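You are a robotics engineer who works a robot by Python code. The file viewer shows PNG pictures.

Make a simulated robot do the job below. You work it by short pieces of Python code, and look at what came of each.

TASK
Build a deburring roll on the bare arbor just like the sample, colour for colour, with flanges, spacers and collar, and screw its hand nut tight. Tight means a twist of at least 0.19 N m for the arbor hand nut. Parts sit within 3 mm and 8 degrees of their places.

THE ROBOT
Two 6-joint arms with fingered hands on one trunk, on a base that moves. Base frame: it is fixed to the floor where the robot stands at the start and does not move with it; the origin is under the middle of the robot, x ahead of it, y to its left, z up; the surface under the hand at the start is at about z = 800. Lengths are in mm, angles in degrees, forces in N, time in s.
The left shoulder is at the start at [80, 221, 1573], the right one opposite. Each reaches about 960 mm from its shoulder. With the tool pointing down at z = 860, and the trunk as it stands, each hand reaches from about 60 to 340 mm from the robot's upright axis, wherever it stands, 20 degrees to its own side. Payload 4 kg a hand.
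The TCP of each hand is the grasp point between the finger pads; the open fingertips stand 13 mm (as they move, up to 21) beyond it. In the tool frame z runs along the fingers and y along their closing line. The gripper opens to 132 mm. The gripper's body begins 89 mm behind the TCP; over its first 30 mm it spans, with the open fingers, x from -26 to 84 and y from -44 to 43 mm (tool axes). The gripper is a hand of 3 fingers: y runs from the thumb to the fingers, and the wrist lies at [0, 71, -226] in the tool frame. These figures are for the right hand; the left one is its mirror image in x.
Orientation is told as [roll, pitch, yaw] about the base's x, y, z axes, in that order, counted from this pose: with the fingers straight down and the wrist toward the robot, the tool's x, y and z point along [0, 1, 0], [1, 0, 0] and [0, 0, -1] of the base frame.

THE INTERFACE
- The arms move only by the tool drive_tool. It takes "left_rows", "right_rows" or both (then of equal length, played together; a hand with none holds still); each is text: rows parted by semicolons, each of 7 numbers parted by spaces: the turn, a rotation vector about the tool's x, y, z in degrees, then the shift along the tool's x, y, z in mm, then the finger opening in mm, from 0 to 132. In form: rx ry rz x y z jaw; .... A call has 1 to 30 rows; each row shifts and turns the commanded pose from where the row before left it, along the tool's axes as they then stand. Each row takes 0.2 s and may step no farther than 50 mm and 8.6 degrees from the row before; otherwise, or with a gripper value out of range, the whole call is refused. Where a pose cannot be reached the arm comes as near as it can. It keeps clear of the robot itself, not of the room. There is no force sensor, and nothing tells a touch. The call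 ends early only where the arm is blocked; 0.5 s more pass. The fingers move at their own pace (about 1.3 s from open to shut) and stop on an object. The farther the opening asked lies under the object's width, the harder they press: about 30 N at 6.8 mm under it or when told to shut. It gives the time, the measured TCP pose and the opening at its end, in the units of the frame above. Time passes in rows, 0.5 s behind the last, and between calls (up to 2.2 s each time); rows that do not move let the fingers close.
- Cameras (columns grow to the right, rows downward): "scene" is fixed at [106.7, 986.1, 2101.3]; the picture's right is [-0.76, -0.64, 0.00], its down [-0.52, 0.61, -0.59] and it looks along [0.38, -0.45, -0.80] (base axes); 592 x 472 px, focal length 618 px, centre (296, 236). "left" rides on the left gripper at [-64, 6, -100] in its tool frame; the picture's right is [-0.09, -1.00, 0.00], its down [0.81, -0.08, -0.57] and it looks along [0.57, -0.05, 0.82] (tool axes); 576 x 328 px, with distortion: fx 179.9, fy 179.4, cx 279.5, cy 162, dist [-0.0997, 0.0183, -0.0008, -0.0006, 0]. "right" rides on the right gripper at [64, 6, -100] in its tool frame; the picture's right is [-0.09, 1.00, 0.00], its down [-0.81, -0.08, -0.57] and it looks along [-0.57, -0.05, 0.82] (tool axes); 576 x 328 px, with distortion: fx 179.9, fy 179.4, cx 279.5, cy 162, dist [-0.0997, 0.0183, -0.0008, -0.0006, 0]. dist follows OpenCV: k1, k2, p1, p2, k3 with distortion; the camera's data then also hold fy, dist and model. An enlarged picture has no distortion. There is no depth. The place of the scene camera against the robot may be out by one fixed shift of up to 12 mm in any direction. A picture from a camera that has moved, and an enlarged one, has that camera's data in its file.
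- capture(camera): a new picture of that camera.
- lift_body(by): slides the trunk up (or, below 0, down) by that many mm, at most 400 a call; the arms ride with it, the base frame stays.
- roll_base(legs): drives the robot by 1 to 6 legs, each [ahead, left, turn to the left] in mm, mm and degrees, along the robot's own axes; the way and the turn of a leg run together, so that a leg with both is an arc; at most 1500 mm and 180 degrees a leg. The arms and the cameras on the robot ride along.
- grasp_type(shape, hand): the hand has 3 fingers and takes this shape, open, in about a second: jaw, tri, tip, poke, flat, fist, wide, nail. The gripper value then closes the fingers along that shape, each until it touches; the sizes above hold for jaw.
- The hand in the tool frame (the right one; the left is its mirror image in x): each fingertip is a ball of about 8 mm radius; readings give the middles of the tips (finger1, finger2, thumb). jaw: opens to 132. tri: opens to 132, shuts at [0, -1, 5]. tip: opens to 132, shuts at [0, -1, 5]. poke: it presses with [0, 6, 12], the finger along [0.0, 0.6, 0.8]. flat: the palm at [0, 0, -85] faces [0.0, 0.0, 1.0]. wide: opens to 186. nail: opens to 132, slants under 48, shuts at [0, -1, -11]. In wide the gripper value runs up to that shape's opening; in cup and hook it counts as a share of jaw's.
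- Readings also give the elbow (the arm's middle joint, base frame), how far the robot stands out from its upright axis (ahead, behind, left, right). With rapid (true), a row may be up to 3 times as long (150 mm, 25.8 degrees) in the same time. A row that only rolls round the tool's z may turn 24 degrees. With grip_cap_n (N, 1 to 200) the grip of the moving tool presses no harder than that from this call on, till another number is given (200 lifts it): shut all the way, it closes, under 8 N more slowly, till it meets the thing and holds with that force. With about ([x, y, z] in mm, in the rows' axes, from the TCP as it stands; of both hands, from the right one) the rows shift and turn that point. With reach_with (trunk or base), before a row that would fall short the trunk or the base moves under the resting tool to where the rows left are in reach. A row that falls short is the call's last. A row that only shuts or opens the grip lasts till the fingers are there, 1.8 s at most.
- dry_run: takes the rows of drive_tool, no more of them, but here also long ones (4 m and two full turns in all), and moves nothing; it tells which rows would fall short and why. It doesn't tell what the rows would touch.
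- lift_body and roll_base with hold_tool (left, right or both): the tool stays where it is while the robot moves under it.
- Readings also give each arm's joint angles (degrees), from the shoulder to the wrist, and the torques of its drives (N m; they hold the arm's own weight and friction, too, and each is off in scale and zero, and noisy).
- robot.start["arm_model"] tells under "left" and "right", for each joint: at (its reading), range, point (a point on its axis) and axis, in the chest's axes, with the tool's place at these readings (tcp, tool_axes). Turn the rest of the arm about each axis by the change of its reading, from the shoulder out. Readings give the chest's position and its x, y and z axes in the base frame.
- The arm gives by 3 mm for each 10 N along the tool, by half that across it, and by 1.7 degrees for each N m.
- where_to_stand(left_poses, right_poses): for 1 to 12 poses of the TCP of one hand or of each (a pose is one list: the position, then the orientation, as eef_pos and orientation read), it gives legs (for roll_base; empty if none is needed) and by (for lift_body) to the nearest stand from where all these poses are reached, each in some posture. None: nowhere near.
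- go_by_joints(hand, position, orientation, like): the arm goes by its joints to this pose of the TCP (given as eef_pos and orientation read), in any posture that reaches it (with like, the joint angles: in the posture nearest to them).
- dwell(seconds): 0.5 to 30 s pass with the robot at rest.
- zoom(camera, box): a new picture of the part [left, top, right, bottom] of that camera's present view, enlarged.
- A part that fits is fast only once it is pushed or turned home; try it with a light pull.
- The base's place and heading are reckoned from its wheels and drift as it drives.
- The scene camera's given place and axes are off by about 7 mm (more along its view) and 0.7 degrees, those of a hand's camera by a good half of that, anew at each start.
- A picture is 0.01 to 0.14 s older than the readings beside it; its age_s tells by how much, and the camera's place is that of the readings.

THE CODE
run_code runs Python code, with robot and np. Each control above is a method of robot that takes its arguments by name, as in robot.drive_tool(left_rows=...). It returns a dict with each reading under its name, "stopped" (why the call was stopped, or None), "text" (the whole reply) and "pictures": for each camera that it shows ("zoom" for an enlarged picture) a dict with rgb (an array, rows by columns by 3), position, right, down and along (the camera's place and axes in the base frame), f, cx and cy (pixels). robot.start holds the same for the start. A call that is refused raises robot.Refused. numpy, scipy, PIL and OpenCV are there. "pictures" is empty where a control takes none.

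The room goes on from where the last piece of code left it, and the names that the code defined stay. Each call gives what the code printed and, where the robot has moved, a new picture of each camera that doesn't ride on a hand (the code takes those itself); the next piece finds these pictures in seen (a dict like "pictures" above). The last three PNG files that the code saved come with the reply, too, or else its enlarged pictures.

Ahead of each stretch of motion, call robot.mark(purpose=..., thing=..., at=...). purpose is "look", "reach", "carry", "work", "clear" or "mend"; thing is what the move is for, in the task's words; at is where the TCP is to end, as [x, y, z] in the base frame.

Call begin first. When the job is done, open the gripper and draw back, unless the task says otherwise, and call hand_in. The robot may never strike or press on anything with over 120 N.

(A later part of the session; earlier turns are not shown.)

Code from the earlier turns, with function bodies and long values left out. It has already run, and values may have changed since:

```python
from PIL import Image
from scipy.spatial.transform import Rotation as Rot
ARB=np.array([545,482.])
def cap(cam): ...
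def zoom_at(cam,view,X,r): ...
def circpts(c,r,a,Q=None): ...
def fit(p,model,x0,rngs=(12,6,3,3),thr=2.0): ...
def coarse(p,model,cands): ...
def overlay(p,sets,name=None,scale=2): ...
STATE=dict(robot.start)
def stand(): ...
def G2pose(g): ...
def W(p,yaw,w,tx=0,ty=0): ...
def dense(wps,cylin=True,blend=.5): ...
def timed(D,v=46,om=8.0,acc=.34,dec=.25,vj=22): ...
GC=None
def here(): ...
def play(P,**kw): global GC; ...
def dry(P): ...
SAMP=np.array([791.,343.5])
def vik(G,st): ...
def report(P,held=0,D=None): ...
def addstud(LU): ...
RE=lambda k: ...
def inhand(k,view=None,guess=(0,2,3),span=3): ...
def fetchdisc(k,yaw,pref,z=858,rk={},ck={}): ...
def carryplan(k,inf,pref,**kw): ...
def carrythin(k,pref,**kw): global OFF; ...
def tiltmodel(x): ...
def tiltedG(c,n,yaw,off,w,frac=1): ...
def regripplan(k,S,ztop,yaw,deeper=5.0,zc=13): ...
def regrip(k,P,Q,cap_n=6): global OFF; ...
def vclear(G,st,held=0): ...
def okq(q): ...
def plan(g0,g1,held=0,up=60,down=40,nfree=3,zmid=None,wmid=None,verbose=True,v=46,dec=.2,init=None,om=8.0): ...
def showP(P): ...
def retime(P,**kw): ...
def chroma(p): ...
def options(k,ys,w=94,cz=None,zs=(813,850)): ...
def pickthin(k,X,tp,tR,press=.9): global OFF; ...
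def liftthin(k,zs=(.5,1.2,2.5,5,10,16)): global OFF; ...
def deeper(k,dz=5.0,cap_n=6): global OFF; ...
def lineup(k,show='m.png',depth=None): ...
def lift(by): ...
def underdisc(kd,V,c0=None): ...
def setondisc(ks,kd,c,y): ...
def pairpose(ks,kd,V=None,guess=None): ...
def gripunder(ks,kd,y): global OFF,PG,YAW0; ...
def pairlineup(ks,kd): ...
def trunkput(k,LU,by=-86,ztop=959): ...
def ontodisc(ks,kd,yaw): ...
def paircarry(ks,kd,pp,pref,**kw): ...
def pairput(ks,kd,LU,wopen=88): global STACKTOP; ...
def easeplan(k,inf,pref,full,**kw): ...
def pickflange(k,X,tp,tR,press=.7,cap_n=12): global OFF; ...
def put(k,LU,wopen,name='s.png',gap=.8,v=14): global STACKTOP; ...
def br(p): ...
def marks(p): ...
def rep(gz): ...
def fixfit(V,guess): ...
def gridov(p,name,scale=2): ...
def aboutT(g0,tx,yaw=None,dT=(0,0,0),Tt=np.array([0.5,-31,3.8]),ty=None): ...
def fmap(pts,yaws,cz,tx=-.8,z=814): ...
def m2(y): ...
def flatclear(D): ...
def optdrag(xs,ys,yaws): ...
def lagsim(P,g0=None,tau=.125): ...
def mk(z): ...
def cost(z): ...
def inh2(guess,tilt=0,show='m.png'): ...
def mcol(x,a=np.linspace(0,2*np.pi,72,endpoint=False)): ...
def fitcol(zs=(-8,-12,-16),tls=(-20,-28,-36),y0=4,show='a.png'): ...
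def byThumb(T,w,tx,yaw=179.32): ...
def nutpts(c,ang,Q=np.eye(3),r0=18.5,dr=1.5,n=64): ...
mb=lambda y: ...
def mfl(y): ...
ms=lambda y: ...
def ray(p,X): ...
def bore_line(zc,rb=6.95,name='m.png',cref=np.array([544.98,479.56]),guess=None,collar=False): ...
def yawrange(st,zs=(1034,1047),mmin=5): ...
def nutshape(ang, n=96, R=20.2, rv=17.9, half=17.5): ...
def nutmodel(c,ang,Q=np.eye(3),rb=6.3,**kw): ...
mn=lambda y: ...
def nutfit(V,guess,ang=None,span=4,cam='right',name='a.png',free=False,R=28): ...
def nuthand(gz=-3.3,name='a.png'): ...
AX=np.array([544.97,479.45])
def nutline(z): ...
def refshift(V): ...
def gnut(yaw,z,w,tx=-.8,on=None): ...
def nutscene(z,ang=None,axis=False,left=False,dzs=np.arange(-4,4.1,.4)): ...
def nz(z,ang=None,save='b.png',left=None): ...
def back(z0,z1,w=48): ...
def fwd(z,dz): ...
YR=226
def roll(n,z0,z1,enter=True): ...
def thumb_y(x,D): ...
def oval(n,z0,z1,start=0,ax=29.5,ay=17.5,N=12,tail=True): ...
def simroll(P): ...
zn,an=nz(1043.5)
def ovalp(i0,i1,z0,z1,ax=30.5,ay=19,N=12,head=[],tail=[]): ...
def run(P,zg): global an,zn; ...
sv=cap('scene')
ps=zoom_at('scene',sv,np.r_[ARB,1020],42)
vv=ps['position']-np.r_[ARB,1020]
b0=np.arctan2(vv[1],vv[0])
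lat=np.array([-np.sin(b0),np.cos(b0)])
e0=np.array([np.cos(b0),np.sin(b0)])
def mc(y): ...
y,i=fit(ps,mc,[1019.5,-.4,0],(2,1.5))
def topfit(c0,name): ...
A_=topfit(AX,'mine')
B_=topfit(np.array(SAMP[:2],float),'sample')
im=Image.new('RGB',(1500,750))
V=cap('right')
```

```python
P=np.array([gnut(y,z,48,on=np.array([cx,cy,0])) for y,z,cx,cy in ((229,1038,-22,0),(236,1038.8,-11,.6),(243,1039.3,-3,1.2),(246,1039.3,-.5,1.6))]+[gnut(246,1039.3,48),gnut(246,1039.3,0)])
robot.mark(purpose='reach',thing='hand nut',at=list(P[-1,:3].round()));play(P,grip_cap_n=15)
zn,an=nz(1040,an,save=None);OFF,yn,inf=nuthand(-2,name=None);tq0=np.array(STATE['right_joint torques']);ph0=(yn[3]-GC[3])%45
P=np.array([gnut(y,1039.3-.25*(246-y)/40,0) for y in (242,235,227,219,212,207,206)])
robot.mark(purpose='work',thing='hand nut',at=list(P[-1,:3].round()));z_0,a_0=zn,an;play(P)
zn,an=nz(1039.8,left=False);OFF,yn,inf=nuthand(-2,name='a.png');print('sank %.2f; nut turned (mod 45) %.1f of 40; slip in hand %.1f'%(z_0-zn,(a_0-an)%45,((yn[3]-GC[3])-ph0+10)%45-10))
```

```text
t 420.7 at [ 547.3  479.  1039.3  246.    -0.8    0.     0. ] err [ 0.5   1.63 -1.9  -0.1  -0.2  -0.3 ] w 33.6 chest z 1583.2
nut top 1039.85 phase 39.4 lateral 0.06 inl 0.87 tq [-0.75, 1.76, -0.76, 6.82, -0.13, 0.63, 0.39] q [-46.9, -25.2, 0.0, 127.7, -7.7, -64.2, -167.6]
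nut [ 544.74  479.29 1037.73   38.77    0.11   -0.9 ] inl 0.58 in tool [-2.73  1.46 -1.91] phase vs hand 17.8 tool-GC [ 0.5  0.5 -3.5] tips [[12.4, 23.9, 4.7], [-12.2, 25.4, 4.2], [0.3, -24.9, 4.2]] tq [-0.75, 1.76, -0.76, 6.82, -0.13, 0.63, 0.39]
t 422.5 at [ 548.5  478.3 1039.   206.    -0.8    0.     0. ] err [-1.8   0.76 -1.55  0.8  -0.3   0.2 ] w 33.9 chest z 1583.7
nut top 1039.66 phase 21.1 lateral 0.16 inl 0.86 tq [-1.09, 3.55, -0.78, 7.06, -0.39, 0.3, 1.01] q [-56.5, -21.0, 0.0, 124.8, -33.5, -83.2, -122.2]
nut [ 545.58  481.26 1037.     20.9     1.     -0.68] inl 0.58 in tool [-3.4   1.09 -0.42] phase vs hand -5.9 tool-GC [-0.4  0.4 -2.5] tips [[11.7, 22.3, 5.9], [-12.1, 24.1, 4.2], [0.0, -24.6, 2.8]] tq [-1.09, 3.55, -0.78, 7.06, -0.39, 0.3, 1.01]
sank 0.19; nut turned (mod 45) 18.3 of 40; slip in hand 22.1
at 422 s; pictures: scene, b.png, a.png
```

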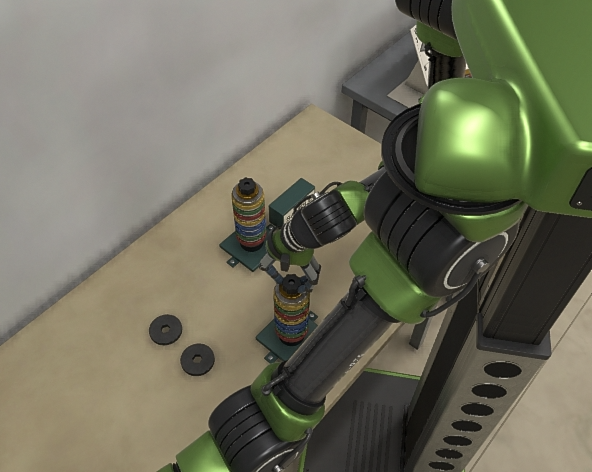

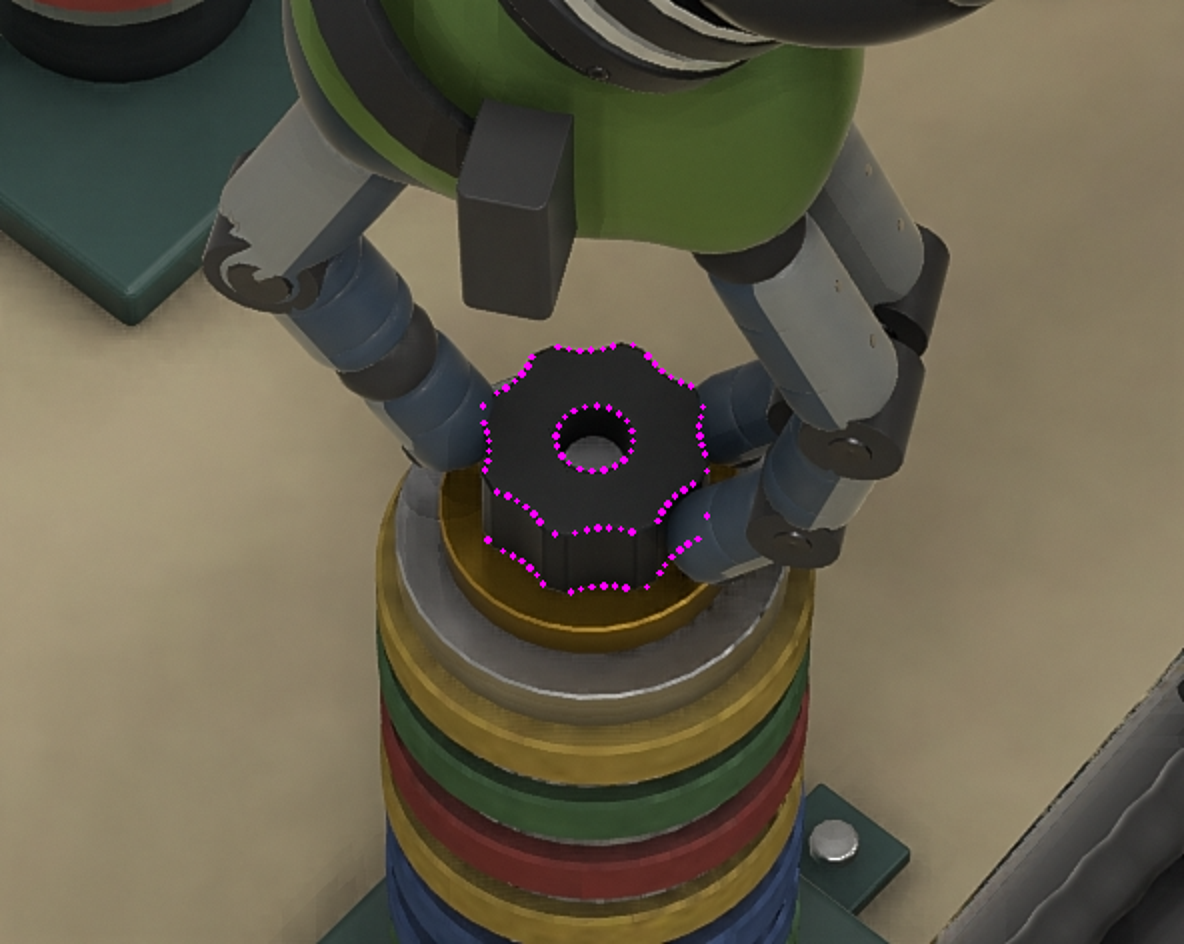

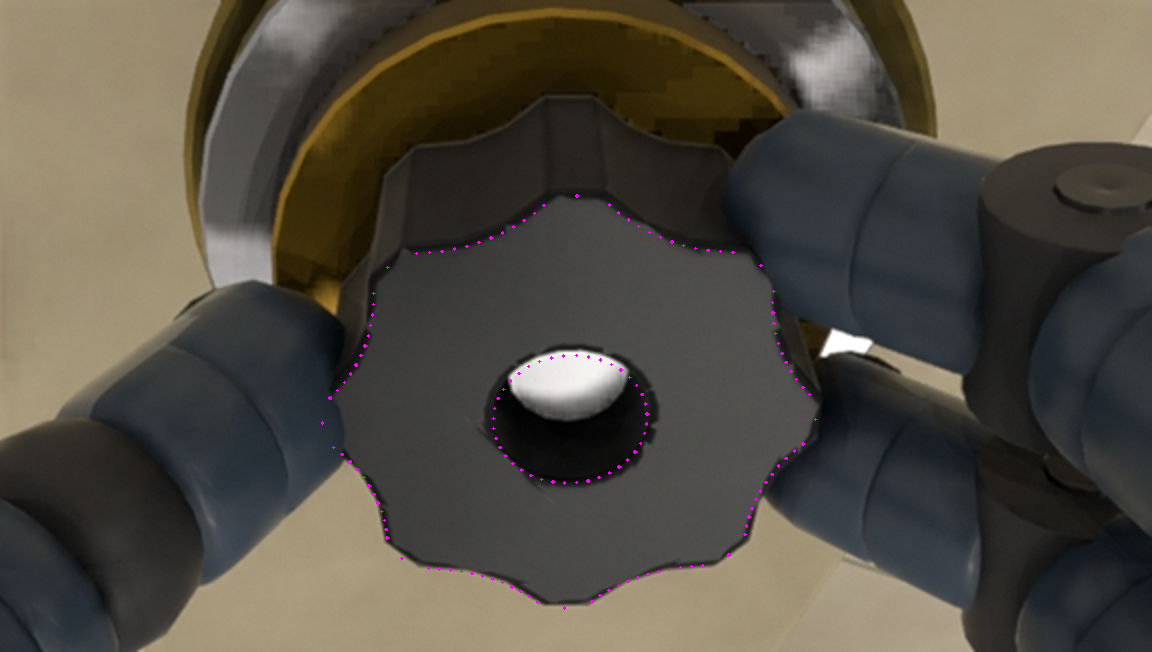

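```python
am=robot.start['arm_model']['right'];print(am)
```

```text
{'at': [-20.53, 41.89, 0.0, 36.59, 14.48, -115.8, 22.42], 'range': [[-107.0, 107.0], [-66.0, 124.0], [0.0, 0.0], [2.0, 147.0], [-164.0, 164.0], [-115.0, 115.0], [-172.0, 172.0]], 'point': [[74.9, -223.5, 103.6], [75.2, -223.4, 0.0], [145.8, -196.9, -83.5], [336.9, -125.3, -252.9], [430.4, -90.2, -311.6], [644.0, -10.2, -357.2], [599.2, -10.1, -411.1]], 'axis': [[0.0031, 0.0016, -1.0], [0.3506, -0.9365, -0.0004], [0.0, 0.0, 0.0], [0.3506, -0.9365, -0.0004], [0.9182, 0.3439, -0.1964], [0.2935, -0.9239, -0.2456], [-0.639, 0.0015, -0.7692]], 'slides': [False, False, False, False, False, False, False], 'tcp': [574.4, -9.8, -583.2], 'tool_axes': [[-0.0001, 1.0, 0.0021], [1.0, 0.0001, 0.0049], [0.0049, 0.0021, -1.0]]}
at 422 s; pictures: none, as the robot has not moved
```

```python
def fkaxes(q):
    pts=np.array(am['point'],float);ax=np.array(am['axis'],float);tcp=np.array(am['tcp'],float);TA=np.array(am['tool_axes'],float)
    for i in range(7):
        if i==2: continue
        R=Rot.from_rotvec(ax[i]/np.linalg.norm(ax[i])*np.radians(q[i]-am['at'][i])).as_matrix();o=pts[i].copy()
        pts[i+1:]=(pts[i+1:]-o)@R.T+o;ax[i+1:]=ax[i+1:]@R.T;tcp=(tcp-o)@R.T+o;TA=TA@R.T
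    return pts,ax,tcp,TA
# free readings near the arbor (hand open or unloaded)
FREE=[([-47.5,-24.6,0,129.8,-8.6,-66.8,-166.6],[-.29,.82,-.77,6.72,-.3,.42,.14]),([-47.8,-25,0,128.3,-8.4,-65,-167.1],[-.05,.45,-.93,7.1,-.31,.42,.14]),([-47.4,-25.1,0,128.2,-8,-64.6,-167],[-.06,.53,-.83,7.33,-.3,.4,.12]),
([-52.4,-23.8,0,127.4,-23.3,-71.8,-142.1],[.12,1.77,-.86,6.56,-.45,.32,.11]),([-52.6,-24,0,127.5,-23.4,-71.7,-141.9],[-.32,.72,-.88,6.91,-.45,.36,.16]),([-46.5,-26.9,0,128.9,-20.2,-68.2,-147.2],[-.86,.03,-.8,6.85,-.56,.3,.25]),
([-58.6,-21,0,124.6,-26.5,-74.2,-136.4],[-.09,2.88,-.97,6.42,-.5,.22,.12]),([-45.5,-27.1,0,128.6,-19.7,-67.3,-148],[-.85,.1,-.83,7.0,-.54,.29,.23]),(list(vik(np.array([W([546.9,479.4,1046.1],188,0)]),stand())[0][0]),[-.42,2.81,-.85,6.47,-.69,.19,.12])]
def feats(q):
    pts,ax,tcp,TA=fkaxes(q);F=np.zeros((3,6))
    for r,i in enumerate((4,5,6)):
        F[r,r]=1
        for k in range(3): F[r,3+k]=ax[i]@np.cross(TA[k],[0,0,-1.])
    return F
A=np.vstack([feats(q) for q,_ in FREE]+[np.c_[np.zeros((3,3)),.05*np.eye(3)]]);b=np.r_[np.concatenate([np.array(t)[4:] for _,t in FREE]),0,0,0];wb=np.linalg.lstsq(A,b,rcond=None)[0];print(wb.round(2),'rms',np.std((A@wb-b)[:-3]).round(3))
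def twist(q=None,tq=None):
    q=STATE['right_joint angles'] if q is None else q;tq=STATE['right_joint torques'] if tq is None else tq
    pts,ax,tcp,TA=fkaxes(q);c=tcp+TA[2]*4.5+TA[1]*1.3-TA[0]*2;d=np.array(tq)[4:]-feats(q)@wb
    J=np.array([np.r_[ax[i]@[0,0,-1.],np.cross(ax[i],(c-pts[i])/1000)[:2]] for i in (4,5,6)]);x=np.linalg.solve(J,d);Ji=np.linalg.inv(J)
    print('delta',d.round(2),'-> clockwise twist %.2f N m'%x[0],'+- %.2f'%(np.linalg.norm(Ji[0])*.07),'side force',x[1:].round(1));return x[0]
twist();print('just gripped:',end=' ');twist([-46.9,-25.2,0,127.7,-7.7,-64.2,-167.6],[-.75,1.76,-.76,6.82,-.13,.63,.39]);print('free running:',end=' ');twist([-57.6,-12.7,0,119.3,-41,-113.4,-87.6],[-.08,2.78,-.9,3.69,-.39,-.06,.23])
```

```text
[-0.29 -0.03  0.13  0.05  0.42  0.13] rms 0.049
delta [0.23 0.08 0.85] -> clockwise twist 0.76 N m +- 0.07 side force [-0.1  2.8]
just gripped: delta [0.19 0.24 0.24] -> clockwise twist 0.16 N m +- 0.09 side force [0.1 1.5]
free running: delta [ 0.29 -0.05  0.08] -> clockwise twist 0.10 N m +- 0.07 side force [-1.   1.1]
at 422 s; pictures: none, as the robot has not moved
```

```python
g=here();o=g.copy();o[6]=62;ex=G2pose(g)[1][:,0];ex[2]=0
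a=o.copy();a[:3]+=ex*35+[0,0,8];a[6]=85;b=o.copy();b[:3]+=ex*105+[0,0,22];b[6]=110
D=dense([o,a,b],cylin=False);P=timed(D,v=30,acc=.35,dec=.25);report(P,0,D);print(P.round(0))
q,mg,c=vclear(D,stand(),0);print({k:(round(v.min()),round(v[-1])) for k,v in c.items()})
```

```text
rows 7 margin 10.8 {'sample': 115, 'wall': 362, 'sign': 238, 'stud': 22, 'stack': 4, 'table': 211, 'ring': -8, 'body': 79} zmax 1061 tilt 1 max dq [5. 3. 0. 3. 2. 3. 4.]
[[ 551.  473. 1040.  206.   -1.    0.   66.]
 [ 558.  460. 1044.  206.   -1.    0.   76.]
 [ 569.  437. 1049.  206.   -1.    0.   88.]
 [ 580.  414. 1054.  206.   -1.    0.   98.]
 [ 588.  398. 1058.  206.   -1.    0.  105.]
 [ 593.  388. 1060.  206.   -1.    0.  109.]
 [ 595.  384. 1061.  206.   -1.    0.  110.]]
{'sample': (116, 116), 'wall': (362, 362), 'sign': (239, 239), 'stud': (23, 101), 'stack': (5, 75), 'table': (212, 233), 'ring': (-8, 33), 'body': (79, 84)}
at 422 s; pictures: none, as the robot has not moved
```

```python
robot.mark(purpose='clear',thing='hand nut',at=list(o[:3].round()));play(np.array([o]));twist()
zn,an=nz(1039.7,left=False,save=None)
def twoview(name='a.png',R=40):
    V=cap('right');sv=cap('scene');ph=zoom_at('right',V,np.r_[AX,1022],R);ps=zoom_at('scene',sv,np.r_[AX,1022],40);res={};ims=[]
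    for key,p in (('h',ph),('s',ps)):
        vv=p['position']-np.r_[AX,1020];b0=np.arctan2(vv[1],vv[0]);e0=np.array([np.cos(b0),np.sin(b0)]);lat=np.array([-e0[1],e0[0]]);te=vv[2]/np.hypot(*vv[:2]);sets=[]
        k=(nutshape(an)[0][:,:2]@e0)>8
        # every feature: fitted at its nominal height, shift along the view's ground direction
        def mt(y): return nutmodel(np.r_[AX+e0*y[0]+lat*y[1],1039.7],y[2],rb=6.5,R=20.0,rv=17.7)
        gq=np.arange(-3,3.1,.4);y=coarse(p,mt,[[i,j,an] for i in gq for j in gq]);yt,i=fit(p,mt,y,(3,2,1.5),thr=.8);sets.append((i['uv'][::3],'magenta'));r={'top':(yt[0],i['inl'])}
        def mb(y): P,T=nutshape(yt[2],R=20.1,rv=17.9);return (np.r_[AX+e0*y[0]+lat*yt[1],1021.7]+P)[k],T[k]
        y=coarse(p,mb,[[yt[0]+s] for s in np.arange(-1.2,1.3,.2)]);y,i=fit(p,mb,y,(2,1.5),thr=.6);sets.append((i['uv'][::2],'yellow'));r['bot']=(y[0],i['inl'])
        def mc(y):
            c=AX+e0*y[0]+lat*y[1];L=[circpts(np.r_[c,1019.7],25.75,b0+np.linspace(-1.3,1.3,50)),circpts(np.r_[c,1012.3],26,b0+np.linspace(-.7,.7,20))];return np.concatenate([l[0] for l in L]),np.concatenate([l[1] for l in L])
        y=coarse(p,mc,[[yt[0]+s,yt[1]+j] for s in np.arange(-2,2.1,.25) for j in (-.6,0,.6)]);y,i=fit(p,mc,y,(2,1.5),thr=.6);sets.append((i['uv'][::3],'cyan'));r['col']=(y[0],i['inl'])
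        res[key]=(r,te,np.degrees(b0));print(key,'azimuth %.0f tan(el) %.2f'%(np.degrees(b0),te),{k_:(round(v[0],2),round(v[1],2)) for k_,v in r.items()});ims.append(overlay(p,sets,scale=2))
    ims[0].save(name);ims[1].save('b.png');return res
res=twoview()
```

```text
t 423.8 at [ 548.5  478.3 1039.   206.    -0.8    0.    62. ] err [-1.1   1.96 -0.95  0.3  -0.    0.3 ] w 61.5 chest z 1582.5
delta [-0.01 -0.04 -0.01] -> clockwise twist 0.01 N m +- 0.07 side force [-0.1 -0.1]
nut top 1039.76 phase 21.2 lateral 0.07 inl 0.92 tq [-0.4, 1.92, -0.81, 6.51, -0.63, 0.18, 0.15] q [-56.6, -20.8, 0.0, 124.8, -33.7, -83.7, -121.6]
h azimuth -66 tan(el) 1.77 {'top': (np.float64(-0.74), 0.7), 'bot': (np.float64(-0.3), 0.59), 'col': (np.float64(-0.54), 0.74)}
s azimuth 130 tan(el) 1.59 {'top': (np.float64(-0.06), 0.91), 'bot': (np.float64(-0.14), 0.82), 'col': (np.float64(0.11), 0.66)}
at 424 s; pictures: scene, a.png, b.png
```

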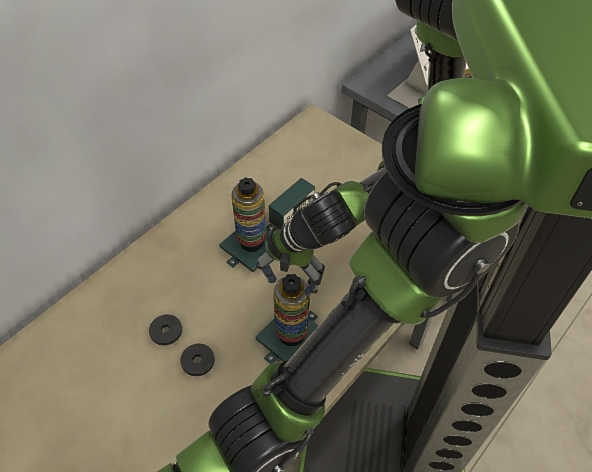

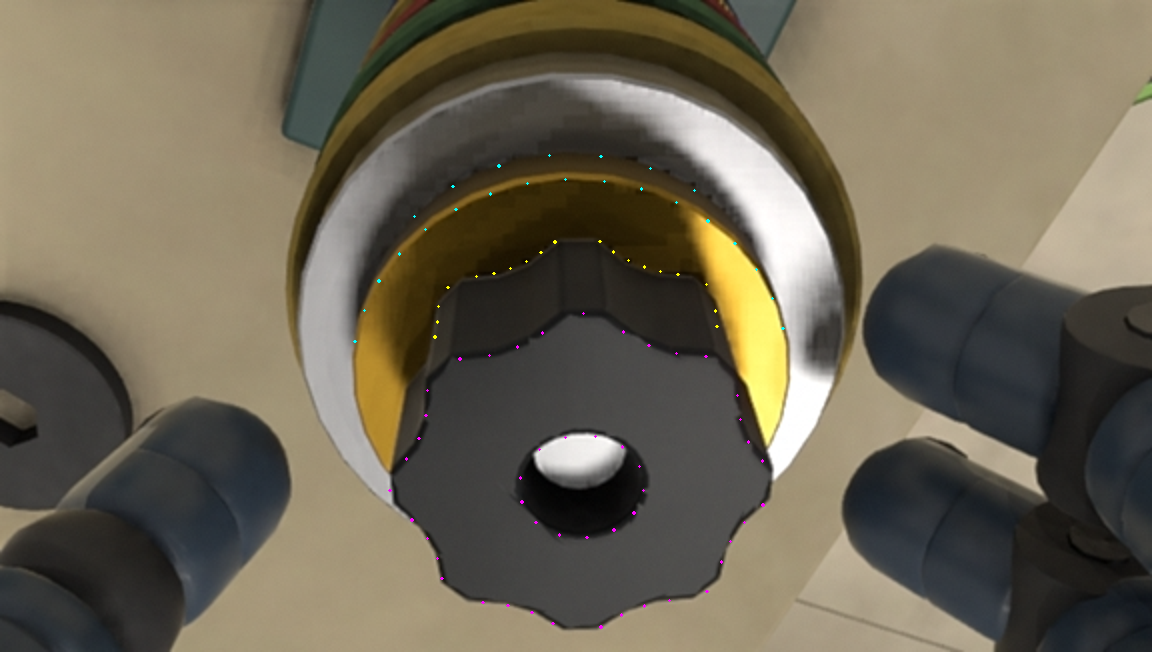

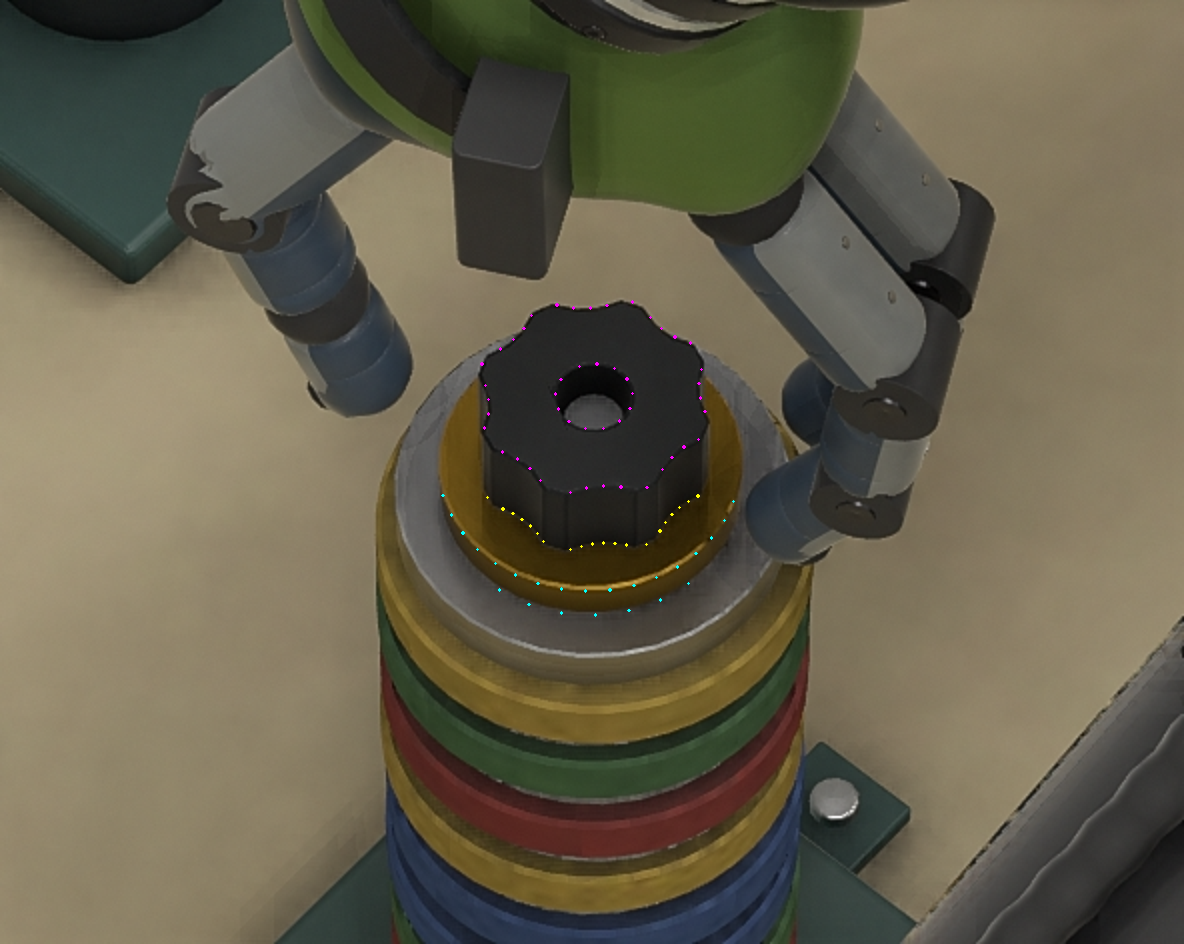

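```python
g=here();ex=G2pose(g)[1][:,0];ex[2]=0
a=g.copy();a[:3]+=ex*25+[0,0,25];a[6]=85;b=g.copy();b[:3]+=ex*125+[-25,0,50];b[6]=120
D=dense([g,a,b],cylin=False);P=timed(D,v=34,acc=.35,dec=.25);report(P,0,D);dry(P)
q,mg,c=vclear(D,stand(),0);assert mg.min()>4 and c['sample'].min()>40 and c['body'].min()>20
robot.mark(purpose='clear',thing='deburring roll',at=list(P[-1,:3].round()));play(P)
sv=cap('scene');V=cap('right');ims=[]
for c0 in (AX,np.array([792.3,344.6])):
    p=zoom_at('scene',sv,np.r_[c0,935],95);im=overlay(p,[],scale=2);w,h=im.size;ims.append(im.crop((w//2-260,0,w//2+260,h)))
im=Image.new('RGB',(1040,944));im.paste(ims[0],(0,0));im.paste(ims[1],(520,0));im.save('a.png')
overlay(zoom_at('right',V,np.r_[AX,1015],50),[],'b.png',scale=2);overlay(zoom_at('right',V,np.r_[AX,940],110),[],'c.png',scale=2)
zn,an=nz(1039.7,left=False,save=None)
```

```text
rows 8 margin 4.2 {'sample': 132, 'wall': 376, 'sign': 264, 'stud': 22, 'stack': 4, 'table': 211, 'ring': -2, 'body': 79} zmax 1089 tilt 1 max dq [3. 4. 0. 4. 1. 2. 2.]
every row is in reach
t 426.0 at [ 578.3  366.  1089.   206.    -0.8    0.   120. ] err [-1.4   1.51 -2.15  0.3  -0.    0.3 ] w 122.7 chest z 1582.5
nut top 1039.77 phase 21.2 lateral 0.07 inl 0.93 tq [0.09, -3.09, -0.74, 7.06, -0.5, 0.2, 0.14] q [-41.3, -38.4, 0.0, 142.7, -27.6, -76.3, -134.7]
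at 426 s; pictures: scene, a.png, b.png, c.png
```

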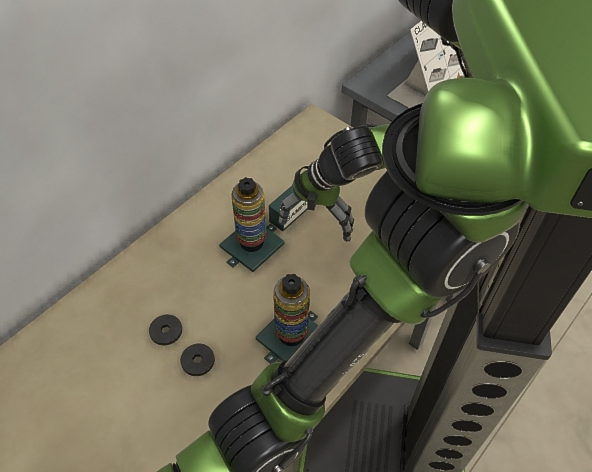

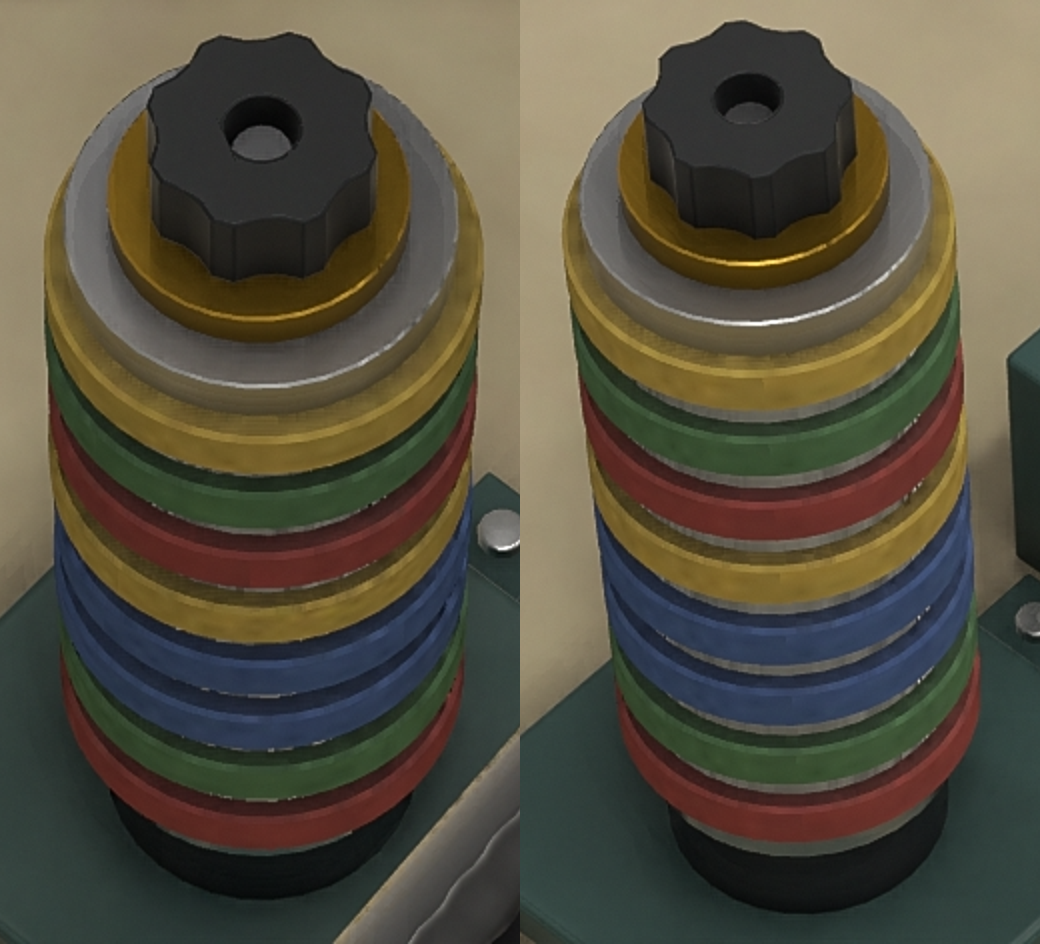

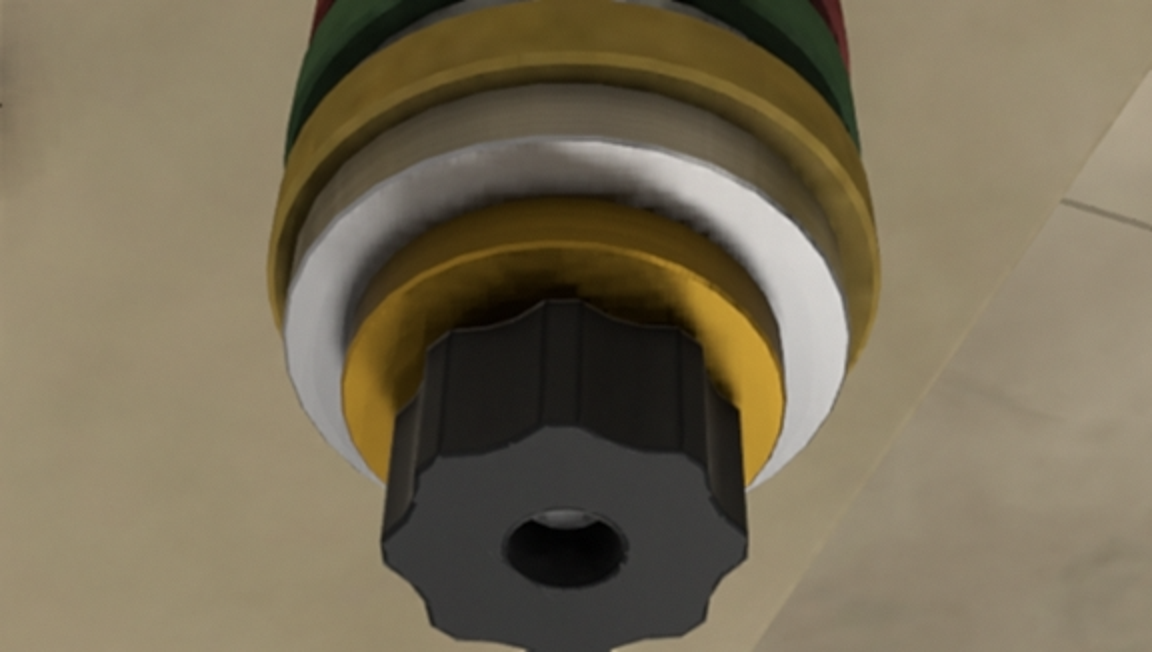

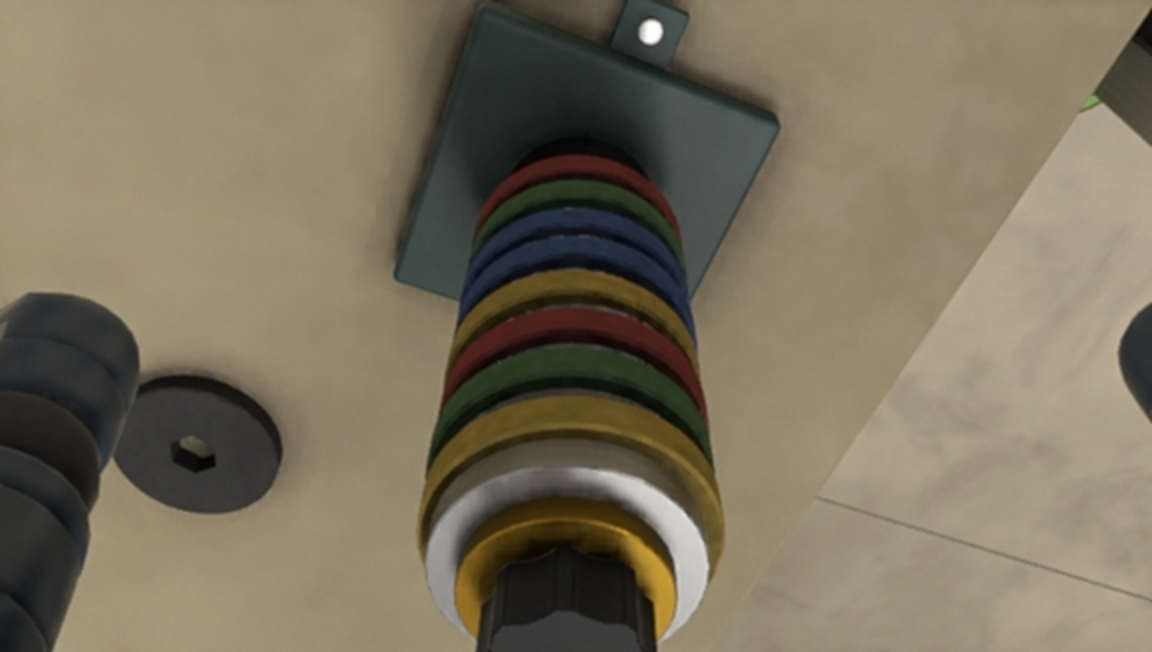

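Request:
hand_in()

```text
Handed in.
```

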